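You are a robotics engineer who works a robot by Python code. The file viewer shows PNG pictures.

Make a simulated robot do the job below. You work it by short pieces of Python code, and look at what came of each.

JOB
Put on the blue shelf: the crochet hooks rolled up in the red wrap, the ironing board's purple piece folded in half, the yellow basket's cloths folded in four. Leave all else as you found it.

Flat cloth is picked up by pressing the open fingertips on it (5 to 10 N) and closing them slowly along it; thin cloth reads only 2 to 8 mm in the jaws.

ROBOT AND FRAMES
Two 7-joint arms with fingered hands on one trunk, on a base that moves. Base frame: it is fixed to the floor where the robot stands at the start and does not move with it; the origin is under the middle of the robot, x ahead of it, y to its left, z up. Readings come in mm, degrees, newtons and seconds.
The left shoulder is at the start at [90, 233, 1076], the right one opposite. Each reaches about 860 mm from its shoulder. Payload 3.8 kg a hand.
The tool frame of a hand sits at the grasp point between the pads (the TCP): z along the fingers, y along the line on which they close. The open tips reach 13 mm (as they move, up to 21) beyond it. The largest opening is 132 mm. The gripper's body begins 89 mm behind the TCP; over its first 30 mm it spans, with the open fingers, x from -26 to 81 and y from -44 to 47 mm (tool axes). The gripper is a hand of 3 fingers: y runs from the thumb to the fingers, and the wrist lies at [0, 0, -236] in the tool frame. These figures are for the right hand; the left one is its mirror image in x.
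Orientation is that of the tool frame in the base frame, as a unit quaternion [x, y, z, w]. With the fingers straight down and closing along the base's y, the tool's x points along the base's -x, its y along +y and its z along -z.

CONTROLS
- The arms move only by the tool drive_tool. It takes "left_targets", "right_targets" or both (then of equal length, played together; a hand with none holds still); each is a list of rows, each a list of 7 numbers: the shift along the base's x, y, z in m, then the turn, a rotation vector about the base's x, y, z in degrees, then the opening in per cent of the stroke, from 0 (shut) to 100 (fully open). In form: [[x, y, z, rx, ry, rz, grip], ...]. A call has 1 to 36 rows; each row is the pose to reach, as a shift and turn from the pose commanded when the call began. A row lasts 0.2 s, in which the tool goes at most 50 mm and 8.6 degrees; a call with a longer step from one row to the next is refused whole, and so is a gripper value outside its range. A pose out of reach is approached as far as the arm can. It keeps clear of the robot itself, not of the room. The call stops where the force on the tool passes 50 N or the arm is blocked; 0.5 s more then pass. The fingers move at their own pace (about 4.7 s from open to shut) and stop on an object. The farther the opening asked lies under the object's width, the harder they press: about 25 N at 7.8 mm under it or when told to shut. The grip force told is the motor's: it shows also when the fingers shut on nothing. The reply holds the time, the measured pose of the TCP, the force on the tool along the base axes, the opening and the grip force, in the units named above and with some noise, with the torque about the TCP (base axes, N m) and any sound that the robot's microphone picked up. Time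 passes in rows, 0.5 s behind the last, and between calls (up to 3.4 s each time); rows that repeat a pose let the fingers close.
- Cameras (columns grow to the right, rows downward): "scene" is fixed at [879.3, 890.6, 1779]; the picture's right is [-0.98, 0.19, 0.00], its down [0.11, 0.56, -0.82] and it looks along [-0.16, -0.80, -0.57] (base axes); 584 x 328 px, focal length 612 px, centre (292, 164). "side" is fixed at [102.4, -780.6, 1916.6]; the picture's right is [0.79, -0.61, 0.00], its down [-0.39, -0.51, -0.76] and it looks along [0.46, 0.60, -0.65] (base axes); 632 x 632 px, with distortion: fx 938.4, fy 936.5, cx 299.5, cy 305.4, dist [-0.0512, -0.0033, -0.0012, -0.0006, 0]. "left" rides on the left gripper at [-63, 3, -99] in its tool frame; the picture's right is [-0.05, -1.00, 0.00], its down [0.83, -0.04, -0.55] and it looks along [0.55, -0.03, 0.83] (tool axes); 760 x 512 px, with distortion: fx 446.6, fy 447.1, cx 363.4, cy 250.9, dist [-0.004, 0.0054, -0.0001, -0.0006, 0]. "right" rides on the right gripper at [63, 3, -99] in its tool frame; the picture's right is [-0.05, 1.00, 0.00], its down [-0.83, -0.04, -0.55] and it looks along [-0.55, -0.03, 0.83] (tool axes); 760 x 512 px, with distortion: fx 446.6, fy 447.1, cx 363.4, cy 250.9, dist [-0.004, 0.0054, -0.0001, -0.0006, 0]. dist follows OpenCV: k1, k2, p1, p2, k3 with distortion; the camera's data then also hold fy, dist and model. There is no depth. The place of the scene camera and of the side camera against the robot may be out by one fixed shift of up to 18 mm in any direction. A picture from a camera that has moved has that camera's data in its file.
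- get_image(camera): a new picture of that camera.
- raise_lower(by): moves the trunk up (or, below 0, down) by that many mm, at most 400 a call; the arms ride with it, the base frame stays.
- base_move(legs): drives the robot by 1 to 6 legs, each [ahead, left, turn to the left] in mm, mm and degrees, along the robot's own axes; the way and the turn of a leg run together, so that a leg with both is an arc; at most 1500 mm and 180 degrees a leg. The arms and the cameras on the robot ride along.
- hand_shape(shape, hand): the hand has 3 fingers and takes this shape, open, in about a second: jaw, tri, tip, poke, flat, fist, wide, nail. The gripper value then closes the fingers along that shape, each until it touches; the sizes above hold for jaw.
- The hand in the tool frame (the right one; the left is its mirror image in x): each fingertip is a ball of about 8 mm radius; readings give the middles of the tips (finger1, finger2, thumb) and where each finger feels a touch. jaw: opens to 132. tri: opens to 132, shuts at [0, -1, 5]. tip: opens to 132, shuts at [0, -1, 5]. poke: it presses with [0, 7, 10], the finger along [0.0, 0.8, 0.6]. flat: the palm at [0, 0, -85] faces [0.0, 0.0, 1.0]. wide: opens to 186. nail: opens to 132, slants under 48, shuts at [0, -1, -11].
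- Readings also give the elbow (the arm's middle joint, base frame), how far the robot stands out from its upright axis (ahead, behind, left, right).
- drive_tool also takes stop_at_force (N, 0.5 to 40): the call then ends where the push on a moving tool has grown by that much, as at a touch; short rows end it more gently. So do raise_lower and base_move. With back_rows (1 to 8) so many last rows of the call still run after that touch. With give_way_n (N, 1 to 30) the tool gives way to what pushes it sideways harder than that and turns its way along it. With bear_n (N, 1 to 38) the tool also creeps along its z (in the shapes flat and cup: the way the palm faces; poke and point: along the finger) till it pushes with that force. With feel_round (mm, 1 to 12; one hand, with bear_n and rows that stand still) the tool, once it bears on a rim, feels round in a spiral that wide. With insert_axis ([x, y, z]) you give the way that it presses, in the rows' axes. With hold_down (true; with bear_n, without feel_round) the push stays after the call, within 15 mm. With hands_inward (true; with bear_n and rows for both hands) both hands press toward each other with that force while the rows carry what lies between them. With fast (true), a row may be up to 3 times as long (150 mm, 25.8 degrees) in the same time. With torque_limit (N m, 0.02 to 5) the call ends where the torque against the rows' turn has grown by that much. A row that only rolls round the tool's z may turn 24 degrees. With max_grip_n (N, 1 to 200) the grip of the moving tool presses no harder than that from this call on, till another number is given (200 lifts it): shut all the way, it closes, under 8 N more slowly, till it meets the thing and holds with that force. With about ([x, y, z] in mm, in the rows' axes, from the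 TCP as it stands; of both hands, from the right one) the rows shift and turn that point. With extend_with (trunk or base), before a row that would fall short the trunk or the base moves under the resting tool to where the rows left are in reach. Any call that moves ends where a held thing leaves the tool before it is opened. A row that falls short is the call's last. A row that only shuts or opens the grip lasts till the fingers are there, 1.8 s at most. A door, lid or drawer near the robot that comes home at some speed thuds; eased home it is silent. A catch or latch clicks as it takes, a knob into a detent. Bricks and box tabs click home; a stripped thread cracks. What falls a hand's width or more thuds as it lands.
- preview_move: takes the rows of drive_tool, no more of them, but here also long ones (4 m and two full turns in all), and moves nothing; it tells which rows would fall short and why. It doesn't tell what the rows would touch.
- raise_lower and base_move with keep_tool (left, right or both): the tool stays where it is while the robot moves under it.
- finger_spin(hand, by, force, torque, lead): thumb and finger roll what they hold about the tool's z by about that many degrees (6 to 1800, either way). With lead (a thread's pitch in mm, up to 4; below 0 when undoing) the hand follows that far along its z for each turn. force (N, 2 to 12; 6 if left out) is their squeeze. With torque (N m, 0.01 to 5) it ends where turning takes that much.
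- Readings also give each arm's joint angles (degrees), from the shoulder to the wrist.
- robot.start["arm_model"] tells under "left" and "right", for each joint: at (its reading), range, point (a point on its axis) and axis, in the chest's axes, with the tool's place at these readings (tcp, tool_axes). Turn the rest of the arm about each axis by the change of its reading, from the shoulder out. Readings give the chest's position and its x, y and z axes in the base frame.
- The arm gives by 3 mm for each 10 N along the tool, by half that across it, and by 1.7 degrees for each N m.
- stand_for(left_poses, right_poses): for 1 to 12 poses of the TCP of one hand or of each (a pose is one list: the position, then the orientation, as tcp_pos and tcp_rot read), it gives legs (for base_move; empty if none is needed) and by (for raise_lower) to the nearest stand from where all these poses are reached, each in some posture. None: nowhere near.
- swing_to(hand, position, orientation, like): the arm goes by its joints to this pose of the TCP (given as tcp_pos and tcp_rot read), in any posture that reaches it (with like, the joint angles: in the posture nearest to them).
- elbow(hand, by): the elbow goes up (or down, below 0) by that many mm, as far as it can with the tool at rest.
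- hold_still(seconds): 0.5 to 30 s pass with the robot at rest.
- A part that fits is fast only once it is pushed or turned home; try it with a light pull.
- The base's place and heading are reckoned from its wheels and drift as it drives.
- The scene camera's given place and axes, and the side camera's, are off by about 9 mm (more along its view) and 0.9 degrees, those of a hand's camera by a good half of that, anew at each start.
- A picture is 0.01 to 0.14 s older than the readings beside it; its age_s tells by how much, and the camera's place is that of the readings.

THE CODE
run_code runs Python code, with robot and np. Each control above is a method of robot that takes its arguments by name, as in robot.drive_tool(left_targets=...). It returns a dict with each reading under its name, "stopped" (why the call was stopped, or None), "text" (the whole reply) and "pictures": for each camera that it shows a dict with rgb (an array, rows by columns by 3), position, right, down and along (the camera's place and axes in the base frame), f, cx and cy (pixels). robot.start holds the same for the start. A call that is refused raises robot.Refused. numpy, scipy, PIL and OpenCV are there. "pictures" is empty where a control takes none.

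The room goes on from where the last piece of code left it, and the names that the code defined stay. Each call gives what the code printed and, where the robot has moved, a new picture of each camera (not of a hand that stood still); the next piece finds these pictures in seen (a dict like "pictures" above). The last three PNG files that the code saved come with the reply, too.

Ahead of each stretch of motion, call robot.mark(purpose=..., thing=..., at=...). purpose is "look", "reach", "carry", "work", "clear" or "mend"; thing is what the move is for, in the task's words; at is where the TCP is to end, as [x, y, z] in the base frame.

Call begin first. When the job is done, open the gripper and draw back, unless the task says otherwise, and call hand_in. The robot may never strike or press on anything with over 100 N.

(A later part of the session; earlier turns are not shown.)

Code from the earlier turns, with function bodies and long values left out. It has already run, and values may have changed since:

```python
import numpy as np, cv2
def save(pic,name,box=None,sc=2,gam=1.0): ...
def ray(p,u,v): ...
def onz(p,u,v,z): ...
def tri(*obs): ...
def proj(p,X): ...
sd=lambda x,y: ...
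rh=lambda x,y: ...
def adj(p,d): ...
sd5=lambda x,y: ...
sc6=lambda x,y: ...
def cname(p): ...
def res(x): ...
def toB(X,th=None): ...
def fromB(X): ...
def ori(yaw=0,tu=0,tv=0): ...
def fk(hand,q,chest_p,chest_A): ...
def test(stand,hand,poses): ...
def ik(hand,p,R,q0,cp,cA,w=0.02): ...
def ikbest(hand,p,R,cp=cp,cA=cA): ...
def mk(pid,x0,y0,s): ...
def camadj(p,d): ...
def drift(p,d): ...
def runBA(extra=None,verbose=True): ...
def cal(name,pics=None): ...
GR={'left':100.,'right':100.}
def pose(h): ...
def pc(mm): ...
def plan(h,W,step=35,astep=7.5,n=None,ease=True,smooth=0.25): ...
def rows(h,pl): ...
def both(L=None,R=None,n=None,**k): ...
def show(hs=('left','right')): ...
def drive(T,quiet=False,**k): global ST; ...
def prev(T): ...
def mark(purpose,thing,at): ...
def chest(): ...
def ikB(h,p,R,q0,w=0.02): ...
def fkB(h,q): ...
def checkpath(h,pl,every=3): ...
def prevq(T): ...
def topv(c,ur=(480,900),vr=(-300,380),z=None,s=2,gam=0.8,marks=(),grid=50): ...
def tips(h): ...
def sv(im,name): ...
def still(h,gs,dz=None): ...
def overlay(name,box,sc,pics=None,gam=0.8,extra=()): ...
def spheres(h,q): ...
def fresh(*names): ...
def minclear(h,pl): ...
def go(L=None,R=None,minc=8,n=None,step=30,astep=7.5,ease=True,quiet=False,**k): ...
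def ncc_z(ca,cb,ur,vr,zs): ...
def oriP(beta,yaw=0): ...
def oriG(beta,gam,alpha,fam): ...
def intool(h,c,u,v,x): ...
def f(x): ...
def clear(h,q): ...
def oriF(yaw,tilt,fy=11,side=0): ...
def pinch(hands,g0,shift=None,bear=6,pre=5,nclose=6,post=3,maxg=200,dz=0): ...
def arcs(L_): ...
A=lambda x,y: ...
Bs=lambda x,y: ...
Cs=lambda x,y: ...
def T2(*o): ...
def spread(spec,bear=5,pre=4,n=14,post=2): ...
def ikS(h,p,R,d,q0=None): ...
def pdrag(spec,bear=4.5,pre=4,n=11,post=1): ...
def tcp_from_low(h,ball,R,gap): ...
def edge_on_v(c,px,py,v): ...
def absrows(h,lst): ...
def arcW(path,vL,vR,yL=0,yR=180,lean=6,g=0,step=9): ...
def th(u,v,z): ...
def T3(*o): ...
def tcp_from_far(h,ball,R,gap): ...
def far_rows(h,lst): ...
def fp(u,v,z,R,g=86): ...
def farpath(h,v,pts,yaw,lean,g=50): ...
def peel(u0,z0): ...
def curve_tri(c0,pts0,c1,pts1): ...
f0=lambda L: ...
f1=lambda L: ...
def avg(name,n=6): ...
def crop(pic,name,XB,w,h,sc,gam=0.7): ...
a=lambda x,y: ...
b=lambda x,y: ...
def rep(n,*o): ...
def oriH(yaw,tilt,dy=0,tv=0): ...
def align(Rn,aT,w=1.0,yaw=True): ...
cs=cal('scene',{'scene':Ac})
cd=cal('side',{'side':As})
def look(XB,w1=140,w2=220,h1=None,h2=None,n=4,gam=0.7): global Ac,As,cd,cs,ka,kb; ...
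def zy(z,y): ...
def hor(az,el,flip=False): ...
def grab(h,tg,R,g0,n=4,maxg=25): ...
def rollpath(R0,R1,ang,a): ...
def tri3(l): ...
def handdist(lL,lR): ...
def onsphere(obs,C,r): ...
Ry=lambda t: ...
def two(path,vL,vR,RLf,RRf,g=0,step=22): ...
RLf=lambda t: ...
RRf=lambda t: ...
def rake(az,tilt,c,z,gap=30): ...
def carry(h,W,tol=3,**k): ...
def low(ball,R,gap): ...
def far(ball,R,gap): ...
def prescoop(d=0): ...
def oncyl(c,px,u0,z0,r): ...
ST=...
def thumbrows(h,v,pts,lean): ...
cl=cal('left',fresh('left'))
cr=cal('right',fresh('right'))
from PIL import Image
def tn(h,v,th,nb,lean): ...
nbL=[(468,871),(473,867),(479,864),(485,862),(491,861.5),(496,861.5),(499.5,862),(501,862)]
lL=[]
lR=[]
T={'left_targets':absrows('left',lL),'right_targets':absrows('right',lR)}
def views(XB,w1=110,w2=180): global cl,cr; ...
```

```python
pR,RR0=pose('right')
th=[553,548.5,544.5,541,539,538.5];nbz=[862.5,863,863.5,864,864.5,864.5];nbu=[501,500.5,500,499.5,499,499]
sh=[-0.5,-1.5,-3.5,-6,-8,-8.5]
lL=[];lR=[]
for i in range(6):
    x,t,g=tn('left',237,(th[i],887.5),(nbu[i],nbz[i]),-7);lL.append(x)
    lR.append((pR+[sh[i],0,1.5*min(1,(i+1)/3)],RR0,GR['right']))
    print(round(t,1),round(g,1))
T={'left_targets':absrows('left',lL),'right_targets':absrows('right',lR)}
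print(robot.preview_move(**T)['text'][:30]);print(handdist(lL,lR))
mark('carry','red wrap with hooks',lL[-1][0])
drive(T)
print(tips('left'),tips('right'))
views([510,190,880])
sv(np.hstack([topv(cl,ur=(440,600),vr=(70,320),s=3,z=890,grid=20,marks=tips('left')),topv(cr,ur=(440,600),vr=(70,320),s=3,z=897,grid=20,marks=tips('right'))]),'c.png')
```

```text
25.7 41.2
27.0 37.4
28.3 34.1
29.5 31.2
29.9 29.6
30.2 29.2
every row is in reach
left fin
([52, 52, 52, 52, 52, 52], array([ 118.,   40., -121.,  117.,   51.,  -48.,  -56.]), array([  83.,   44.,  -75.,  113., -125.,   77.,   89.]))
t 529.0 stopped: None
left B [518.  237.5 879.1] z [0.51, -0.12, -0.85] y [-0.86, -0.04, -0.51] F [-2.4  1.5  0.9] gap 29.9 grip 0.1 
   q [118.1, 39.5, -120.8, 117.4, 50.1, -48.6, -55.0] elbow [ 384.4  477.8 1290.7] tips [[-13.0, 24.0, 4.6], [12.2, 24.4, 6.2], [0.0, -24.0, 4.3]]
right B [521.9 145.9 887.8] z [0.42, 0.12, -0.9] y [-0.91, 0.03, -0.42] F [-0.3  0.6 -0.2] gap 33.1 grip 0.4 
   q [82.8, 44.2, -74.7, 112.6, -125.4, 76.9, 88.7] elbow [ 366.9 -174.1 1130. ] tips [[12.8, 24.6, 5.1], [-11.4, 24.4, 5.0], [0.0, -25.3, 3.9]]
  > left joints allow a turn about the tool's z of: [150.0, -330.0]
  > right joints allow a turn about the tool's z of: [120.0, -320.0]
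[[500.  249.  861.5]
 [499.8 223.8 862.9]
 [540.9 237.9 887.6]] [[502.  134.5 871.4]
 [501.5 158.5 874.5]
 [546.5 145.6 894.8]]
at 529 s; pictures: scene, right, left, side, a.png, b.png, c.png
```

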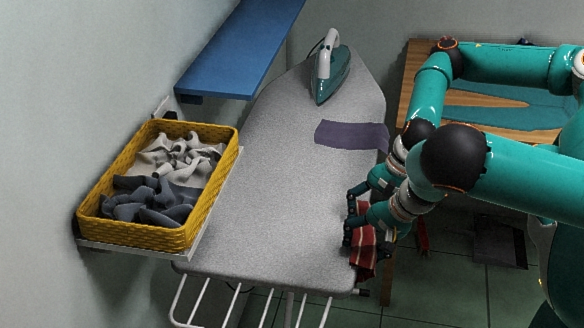

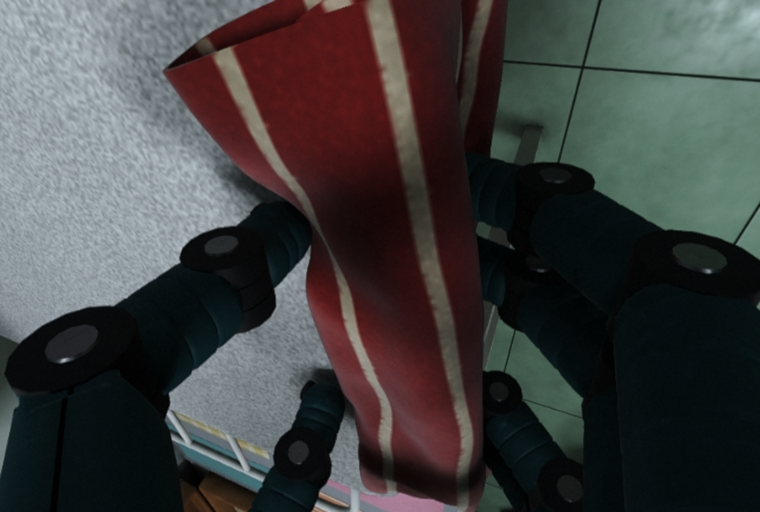

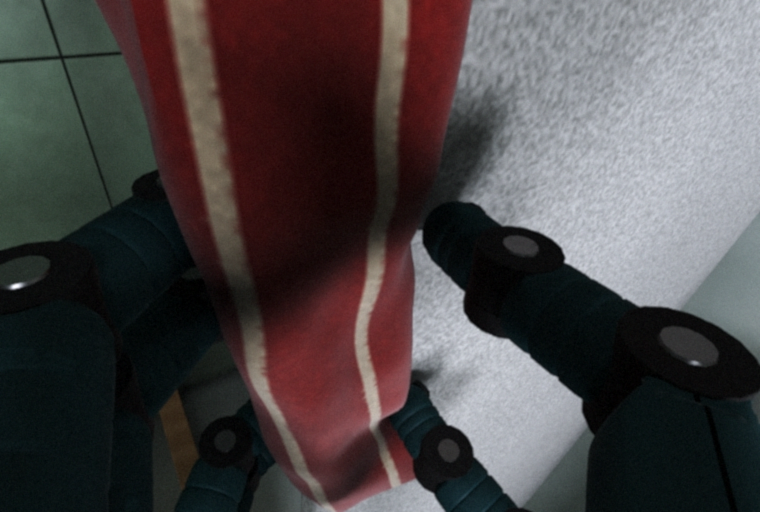

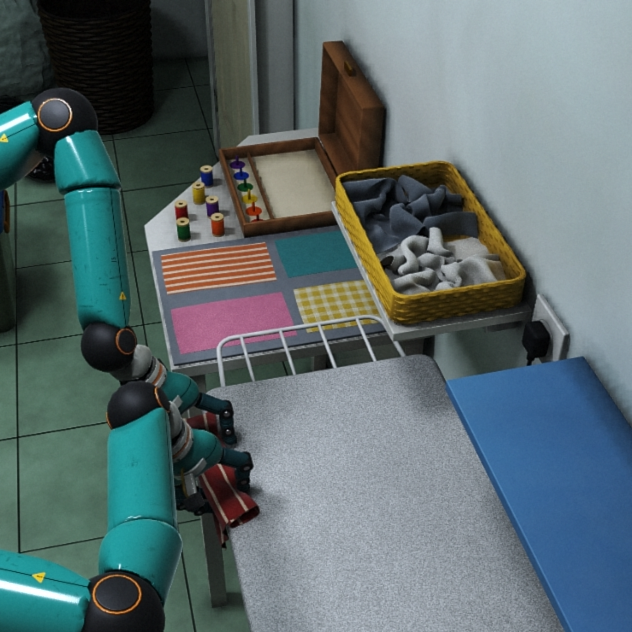

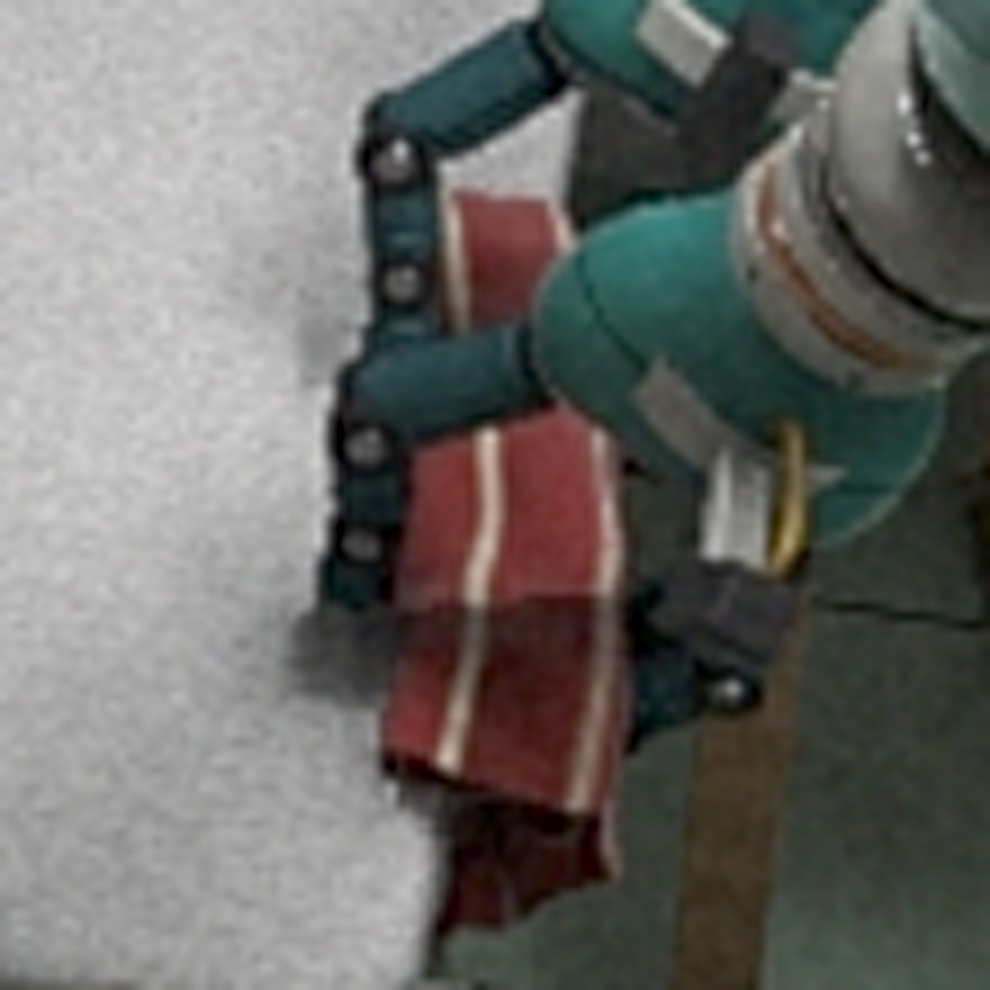

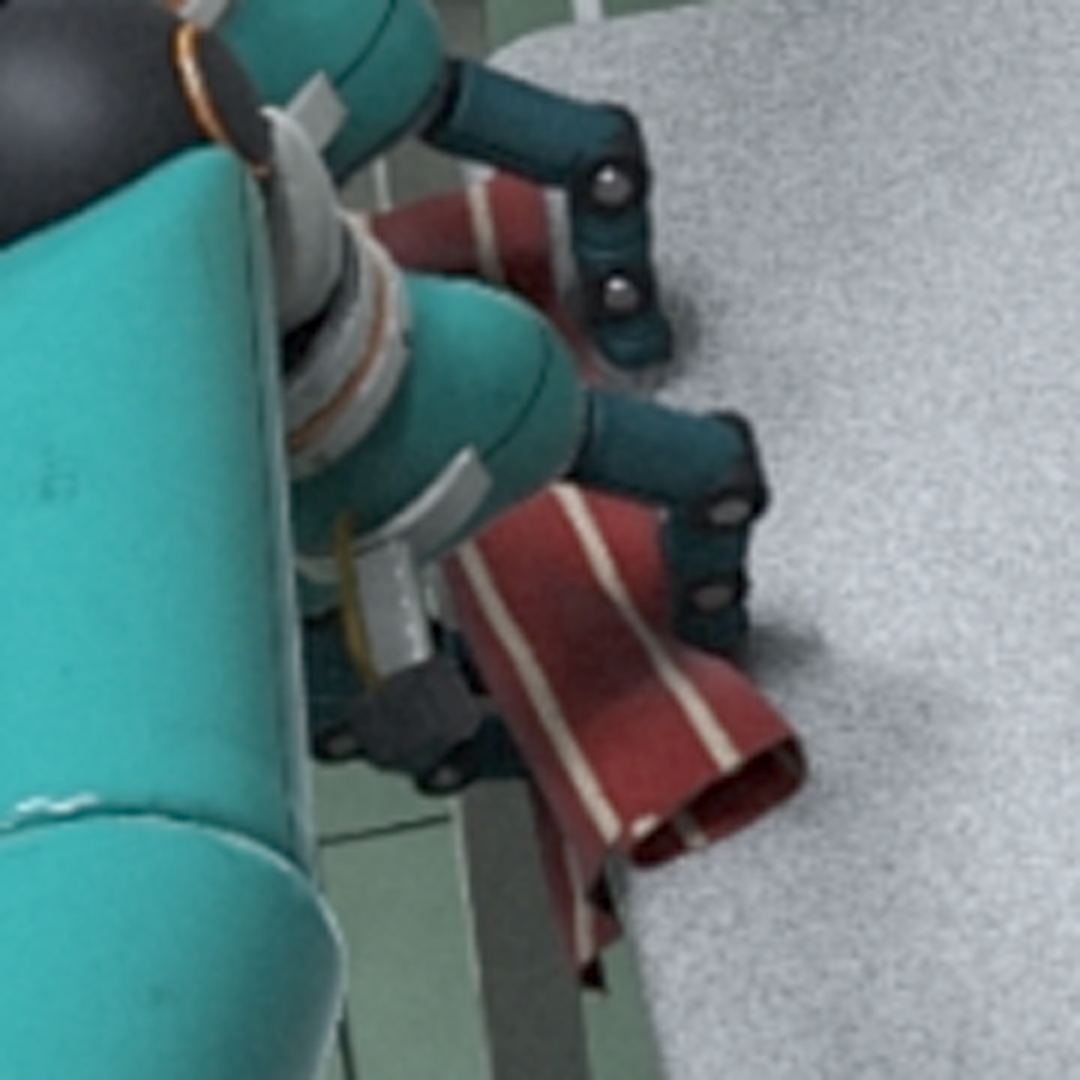

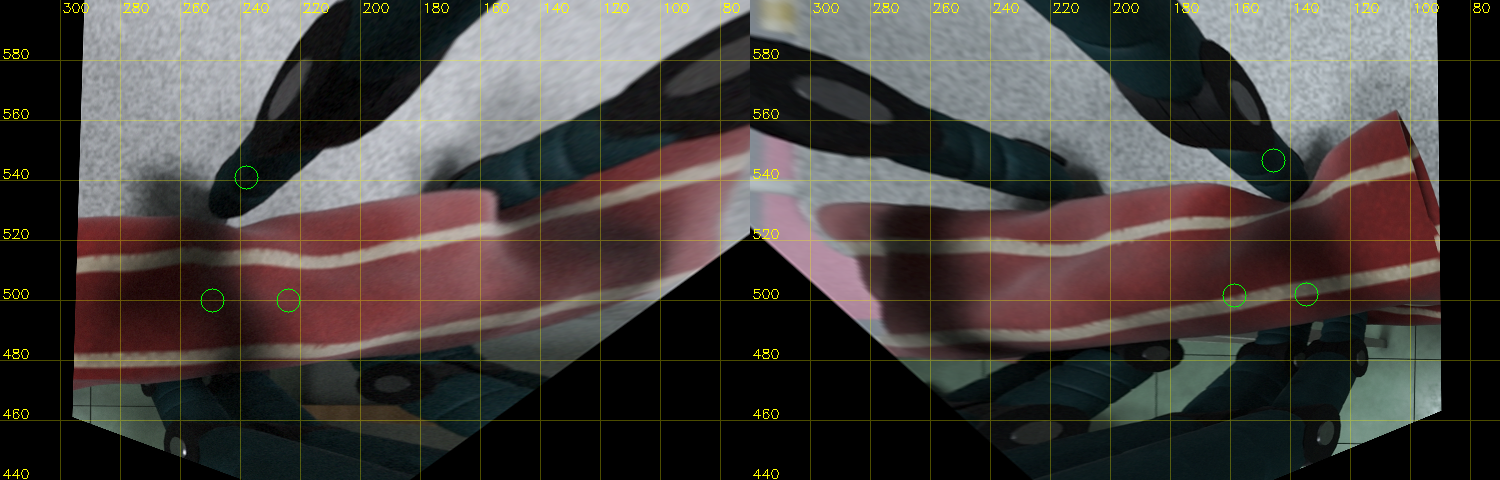

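```python
tl=tips('left')[:2].mean(0);tr=tips('right')[:2].mean(0);print(tl,tr)
# (du,dz,tilt,expected gap,cmd gap)
pL=[(0,0,31.5,33,35),(0,.5,34,38,40),(0,1.5,38,43,44),(0,3,43,44,44),(0,4.5,48,44,44),(0,6,53,44,44),(0,8,57,43,42),(0,11,59,39,38),(0,14,60,36,36),(0,16,60,36,36)]
pRr=[(0,0,26.5,36,49),(0,0,29.5,41.5,49),(0,.3,34,47,49),(.3,.8,39,49,49),(.6,1.5,44,49,49),(1,2.5,48,47,45),(1.5,5,51,43,41),(2.5,8.5,53,39,38),(3.5,12,54,36,36),(4,14,54,36,36)]
lL=[];lR=[]
for du,dz,t,g,c in pL:
    R=ori(180,t,-7);lL.append((low(tl+[du,0,dz],R,g),R,pc(c)))
for du,dz,t,g,c in pRr:
    R=ori(180,t,7);lR.append((low(tr+[du,0,dz],R,g),R,pc(c)))
T={'left_targets':absrows('left',lL),'right_targets':absrows('right',lR)}
print(robot.preview_move(**T)['text'][:600]);print(handdist(lL,lR))
```

```text
[499.9 236.4 862.2] [501.8 146.5 872.9]
every row is in reach
left fingertips at the last pose, as now bent (base frame): [[559.0, 25.0, 880.0], [549.0, 4.0, 882.0], [576.0, 8.0, 923.0]]
right fingertips at the last pose, as now bent (base frame): [[519.0, -81.0, 888.0], [528.0, -58.0, 890.0], [548.0, -83.0, 929.0]]
([54, 54, 55, 55, 55, 55, 55, 55, 55, 55], array([ 110.,   31., -123.,  128.,   17.,  -87.,  -32.]), array([  93.,   42., -100.,  127., -162.,   85.,  121.]))
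at 529 s; pictures: scene, side
```

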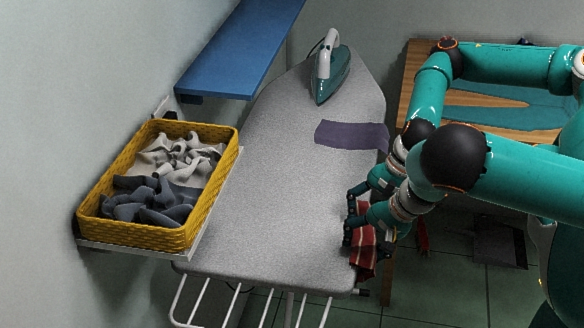

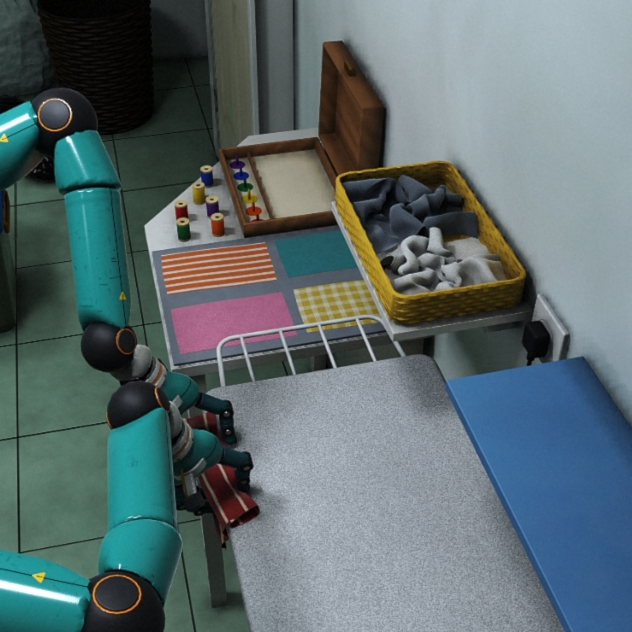

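```python
pL=[(0,0,31.5,33,35),(0,.5,34,38,40),(0,1.5,38,41,41),(0,3,43,41,41),(0,4.5,48,41,41),(0,6,53,41,41),(0,8,57,41,41),(0,11,59,41,41),(0,14,60,41,41),(0,15.5,60,41,41)]
pRr=[(0,0,26.5,36,49),(0,0,29.5,41.5,49),(0,.3,34,47,49),(.3,.8,39,49,49),(.6,1.5,44,49,49),(1,2.5,48,47,45),(1.5,5,51,43,41),(2.5,8.5,53,41,41),(3.5,11.5,54,41,41),(4,13,54,41,41)]
lL=[];lR=[]
for du,dz,t,g,c in pL:
    R=ori(180,t,-7);lL.append((low(tl+[du,0,dz],R,g),R,pc(c)))
for du,dz,t,g,c in pRr:
    R=ori(180,t,7);lR.append((low(tr+[du,0,dz],R,g),R,pc(c)))
T={'left_targets':absrows('left',lL),'right_targets':absrows('right',lR)}
t=robot.preview_move(**T)['text']
assert 'short' not in t
mark('reach','red wrap with hooks',lL[-1][0])
drive(T)
print(tips('left'),tips('right'))
views([505,190,885])
sv(np.hstack([topv(cl,ur=(440,600),vr=(70,320),s=3,z=900,grid=20,marks=tips('left')),topv(cr,ur=(440,600),vr=(70,320),s=3,z=907,grid=20,marks=tips('right'))]),'c.png')
```

```text
t 531.7 stopped: None
left B [510.  237.9 905. ] z [0.86, -0.1, -0.49] y [-0.5, -0.05, -0.86] F [-3.5  2.2  0.8] gap 39.4 grip 0.0 
   q [110.5, 31.5, -122.9, 128.2, 17.1, -87.0, -33.0] elbow [ 400.4  446.5 1236.9] tips [[-12.3, 27.6, 5.2], [12.5, 27.6, 6.5], [-0.4, -29.3, 4.7]]
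right B [518.7 144.9 912.2] z [0.8, 0.11, -0.58] y [-0.59, 0.06, -0.8] F [-0.4  0.7 -0.4] gap 41.5 grip 0.1 
   q [86.4, 43.0, -92.1, 127.1, -163.4, 86.4, 113.9] elbow [ 372.5 -163.9 1138.1] tips [[12.4, 28.3, 5.2], [-12.5, 29.0, 5.3], [0.8, -29.0, 5.1]]
  > left joints allow a turn about the tool's z of: [170.0, -320.0]
  > right joints allow a turn about the tool's z of: [60.0, -350.0]
[[501.4 248.2 877.4]
 [501.  223.5 879.1]
 [528.7 239.3 928. ]] [[506.8 134.8 885. ]
 [505.1 159.5 887.2]
 [540.  143.1 932.4]]
at 532 s; pictures: scene, right, left, side, a.png, b.png, c.png
```

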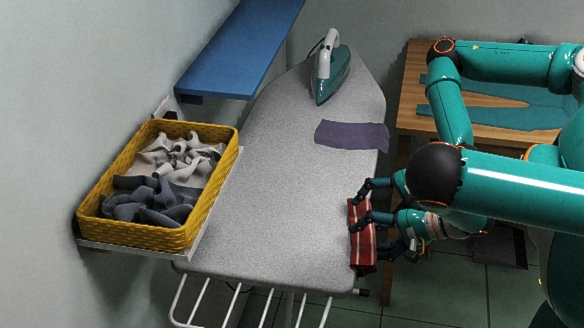

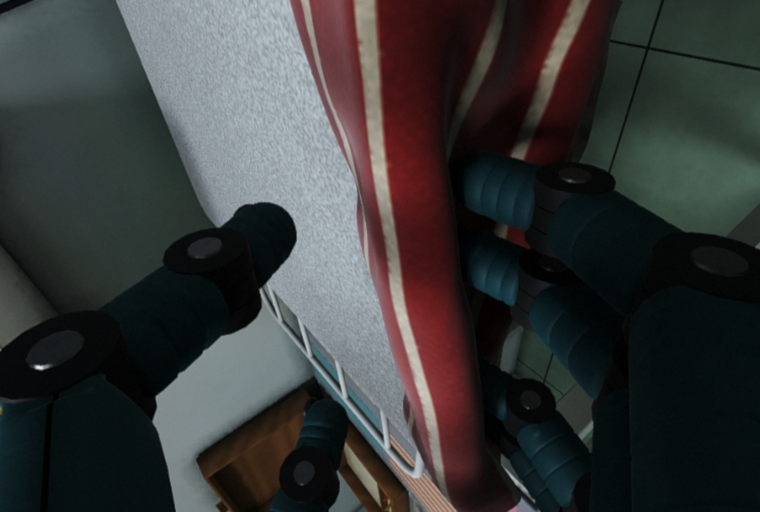

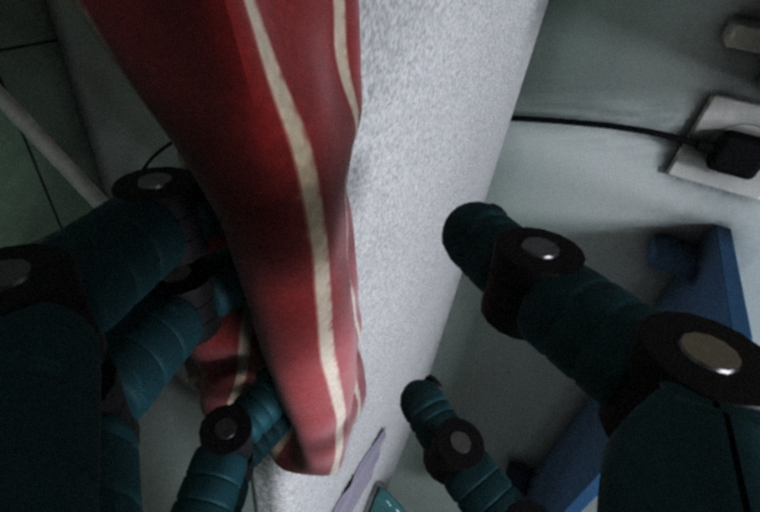

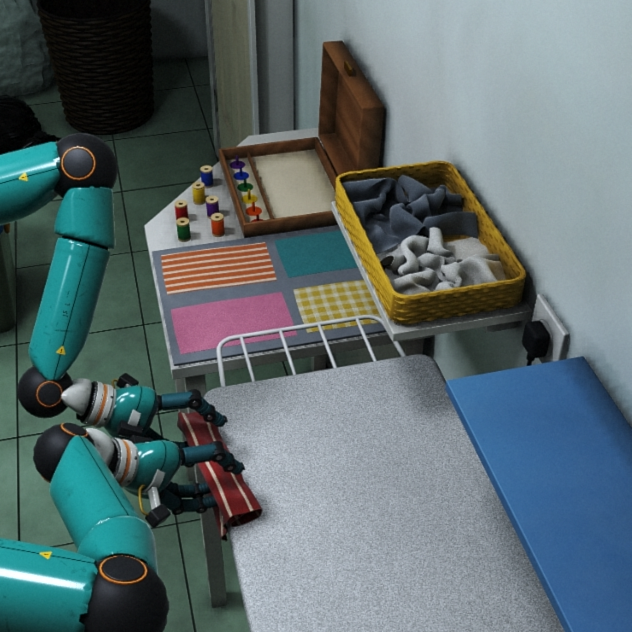

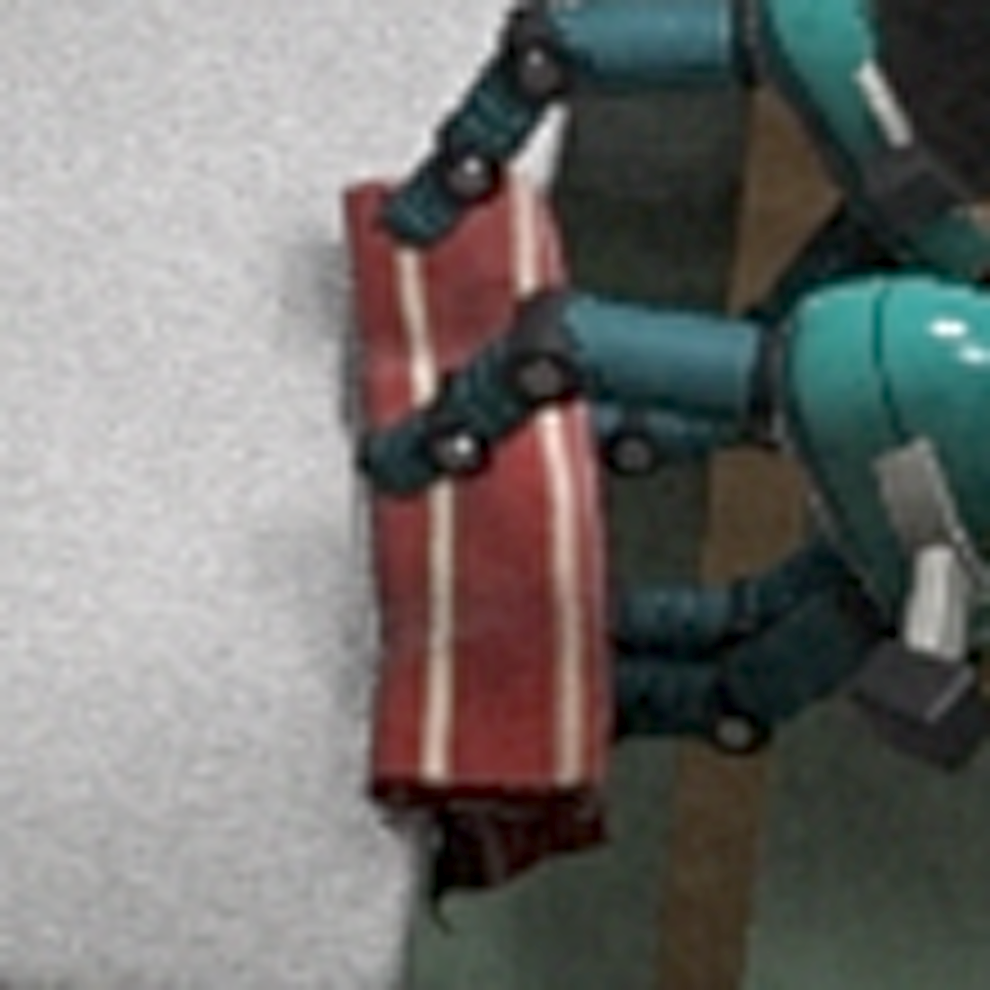

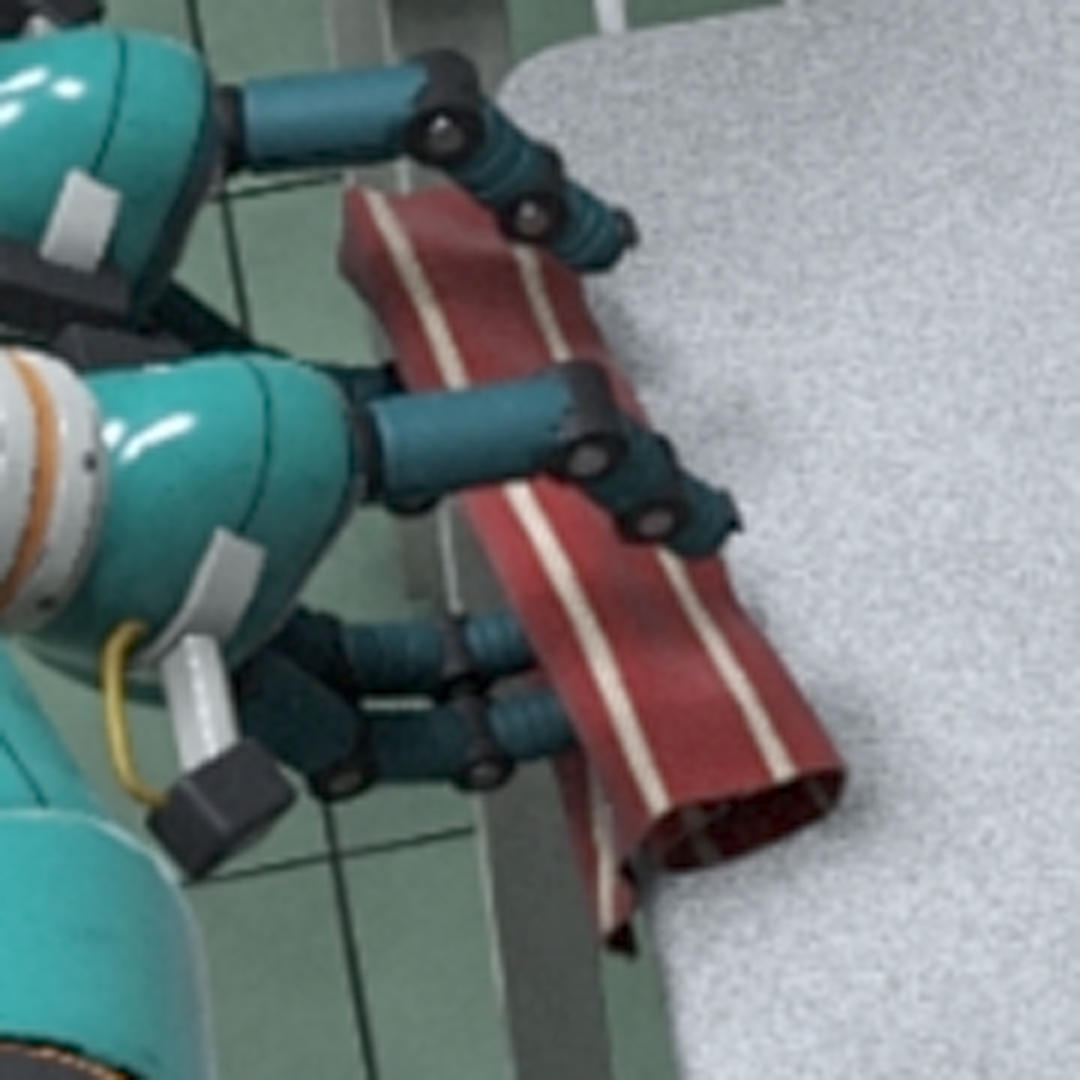

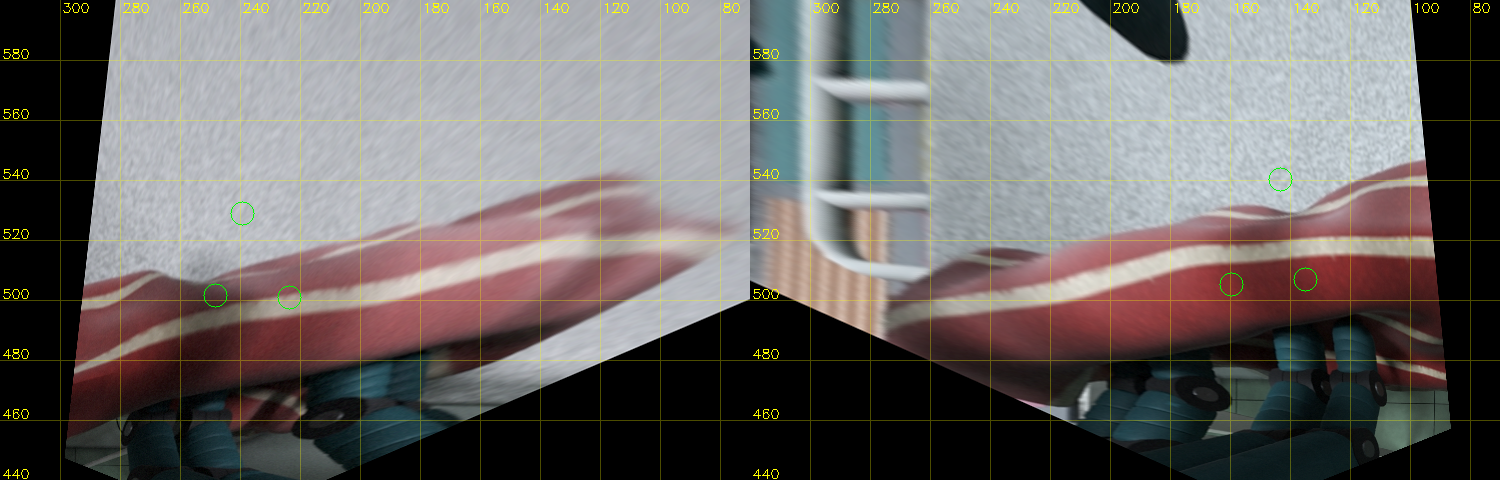

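```python
look(np.array([505,190,895]),w1=90,w2=150,n=4)
sv(np.hstack([topv(cs,ur=(440,600),vr=(70,320),s=3,z=905,grid=20,marks=list(tips('left'))+list(tips('right'))),topv(cd,ur=(440,600),vr=(70,320),s=3,z=905,grid=20,marks=list(tips('left'))+list(tips('right')))]),'c.png')
```

```text
at 532 s; pictures: a.png, b.png, c.png
```

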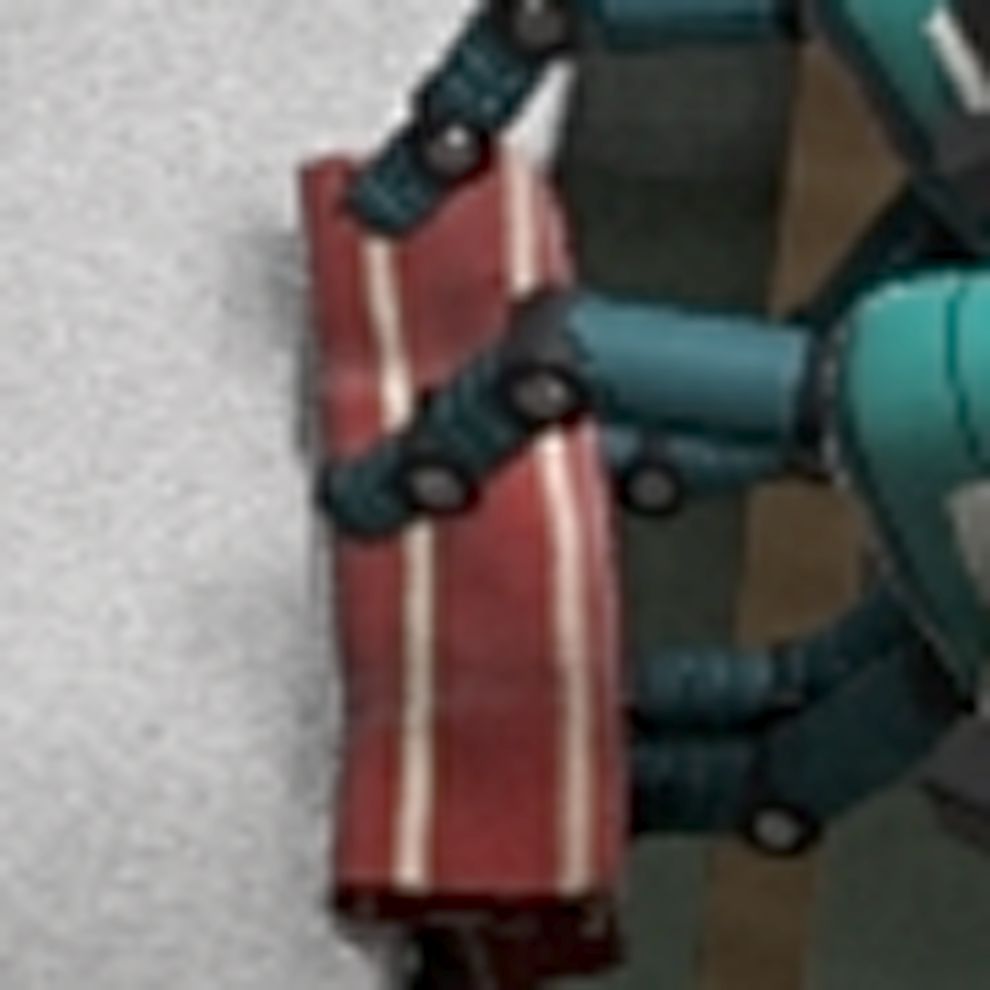

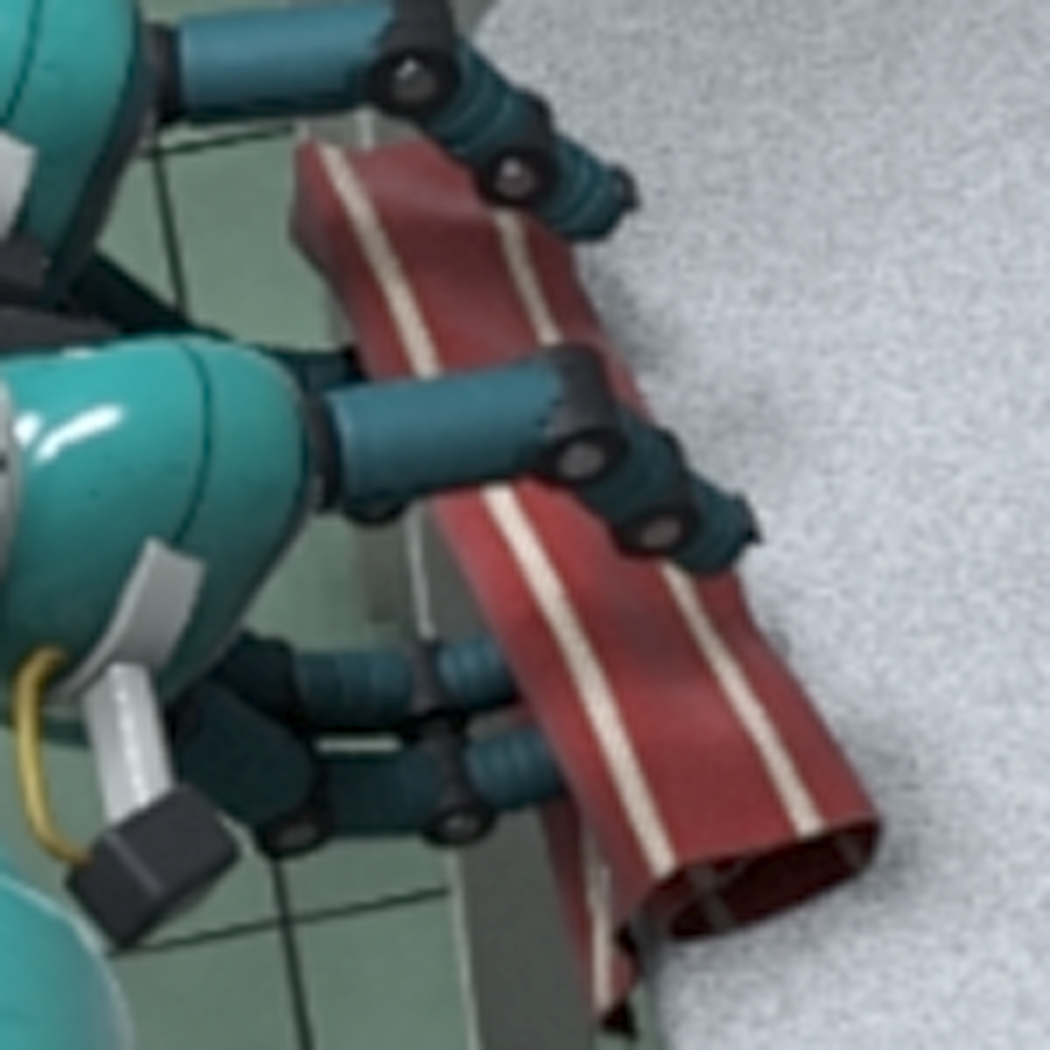

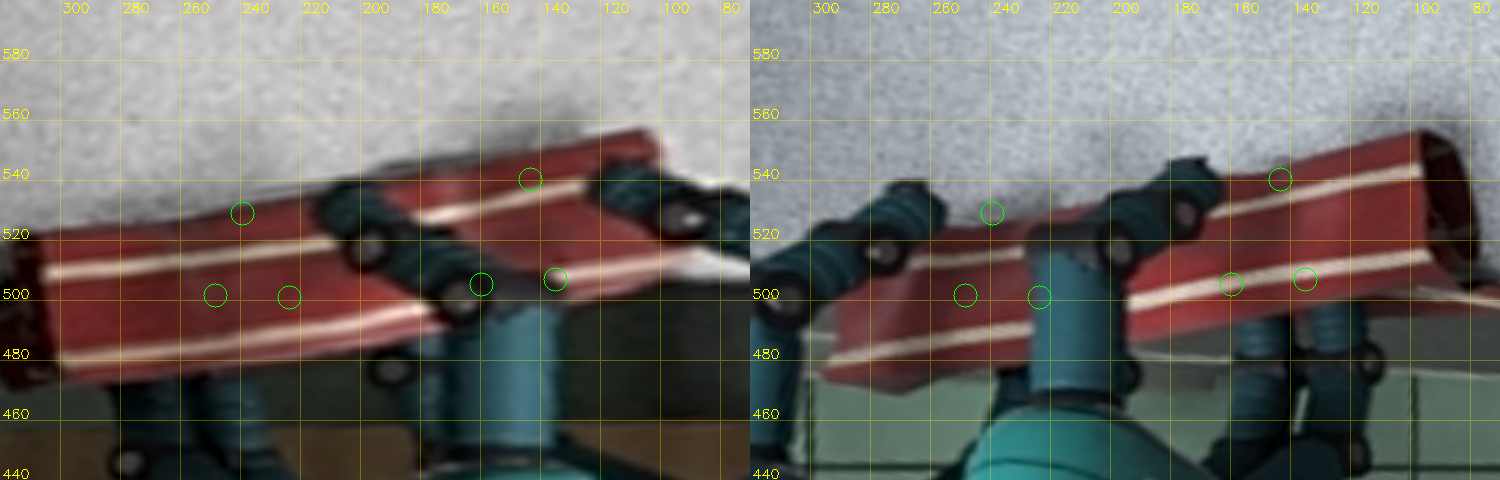

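```python
tl=tips('left')[:2].mean(0)
R=ori(180,60,-7)
sc=[(2,37,35),(4,32,30),(6,27,24),(7,21.5,19),(7.5,16,13),(8,11,0),(8,9,0),(8,9,0)]
lL=[(low(tl+[0,0,dz],R,g),R,pc(c)) for dz,g,c in sc]
T={'left_targets':absrows('left',lL)}
t=robot.preview_move(**T)['text']
assert 'short' not in t
mark('reach','red wrap with hooks',lL[-1][0])
drive(T,max_grip_n=25)
print(tips('left'),tips('right'))
look(np.array([505,190,895]),w1=90,w2=150,n=2)
P=fresh('left','right');cl=cal('left',P);cr=cal('right',P)
sv(np.hstack([topv(cs,ur=(440,600),vr=(70,320),s=3,z=905,grid=20,marks=list(tips('left'))+list(tips('right'))),topv(cd,ur=(440,600),vr=(70,320),s=3,z=905,grid=20,marks=list(tips('left'))+list(tips('right')))]),'c.png')
```

```text
t 534.1 stopped: None
left B [503.9 237.3 900.2] z [0.87, -0.1, -0.49] y [-0.5, -0.06, -0.86] F [-3.6  2.3  1.5] gap 5.6 grip 3.6 
   q [109.4, 30.6, -122.7, 128.4, 16.7, -88.8, -32.1] elbow [ 401.6  444.  1230. ] tips [[-11.9, 10.3, 6.8], [11.9, 14.0, 6.4], [-0.3, -15.3, 5.4]]
  > left joints allow a turn about the tool's z of: [180.0, -320.0]
[[505.4 247.7 886.7]
 [501.8 223.9 886.2]
 [516.2 238.  910.7]] [[506.8 134.8 884.8]
 [505.  159.6 887. ]
 [540.  143.2 932.2]]
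at 535 s; pictures: scene, left, side, a.png, b.png, c.png
```

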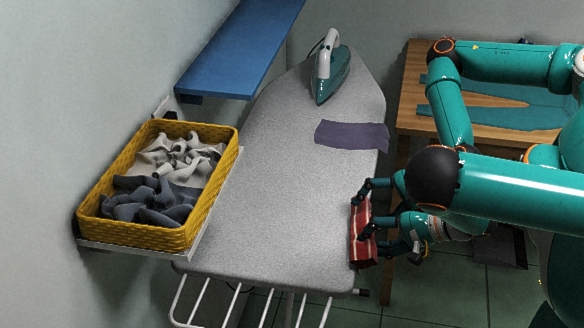

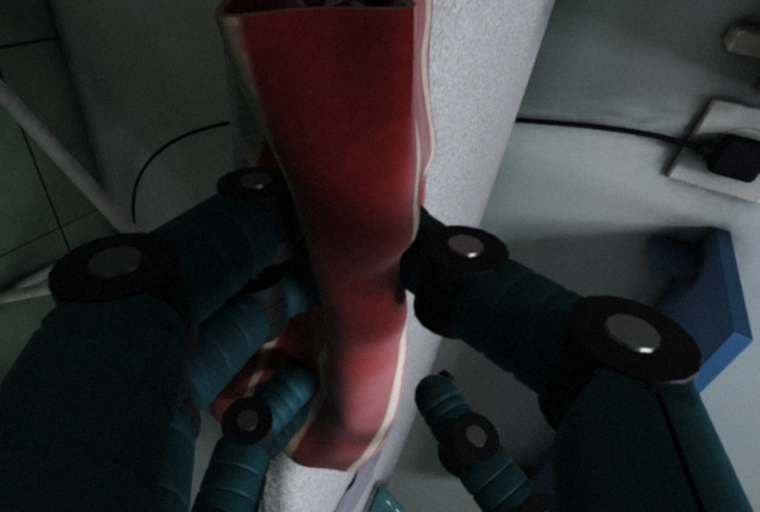

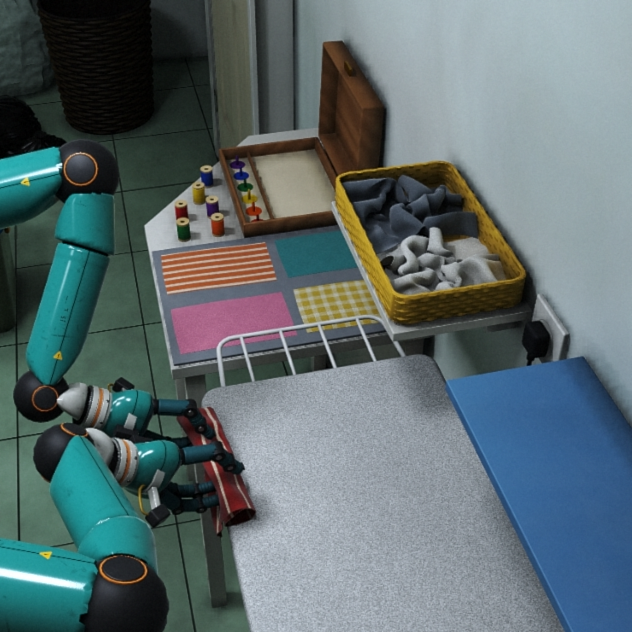

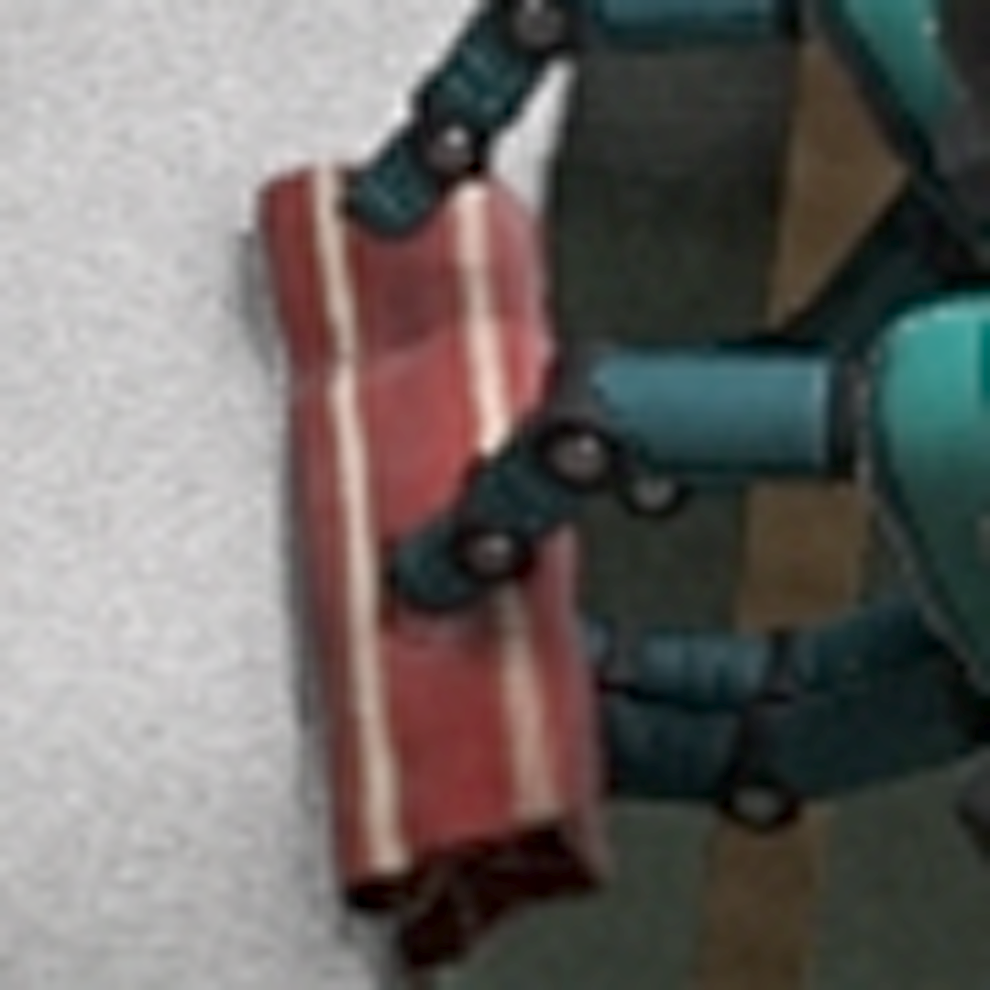

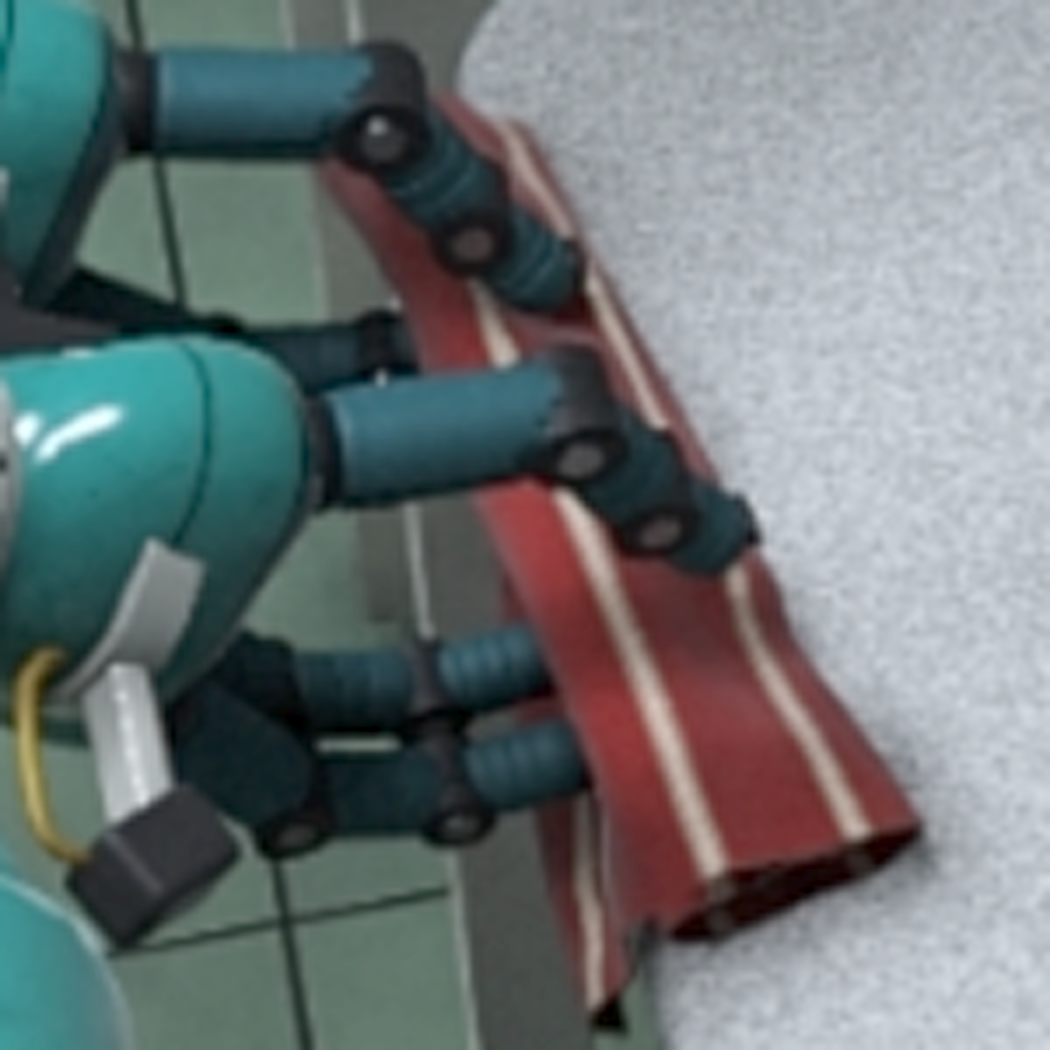

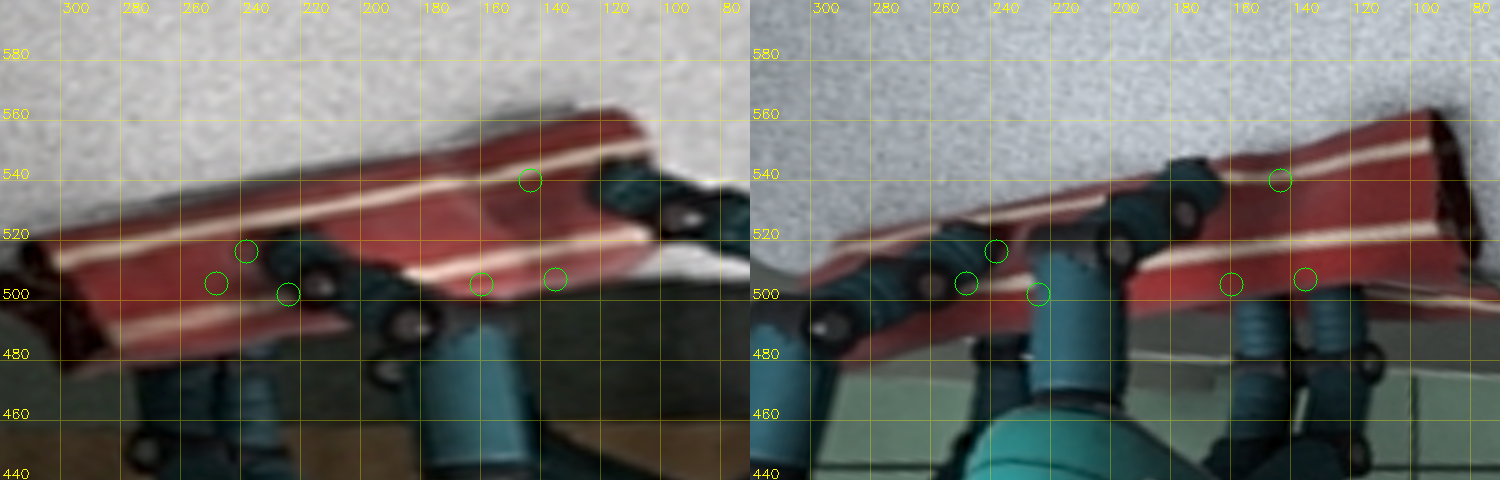

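```python
r=robot.get_image(camera='right');print(r.keys());print(r['text'][:1500])
P=fresh('left','right');cl=cal('left',P);cr=cal('right',P)
im=np.concatenate([P['left']['rgb'],P['right']['rgb']],0)
Image.fromarray((255*(im/255.)**0.6).astype(np.uint8)).save('c.png')
```

```text
dict_keys(['stopped', 'text', 'taken', 'pictures'])
taken
at 535 s; pictures: c.png
```

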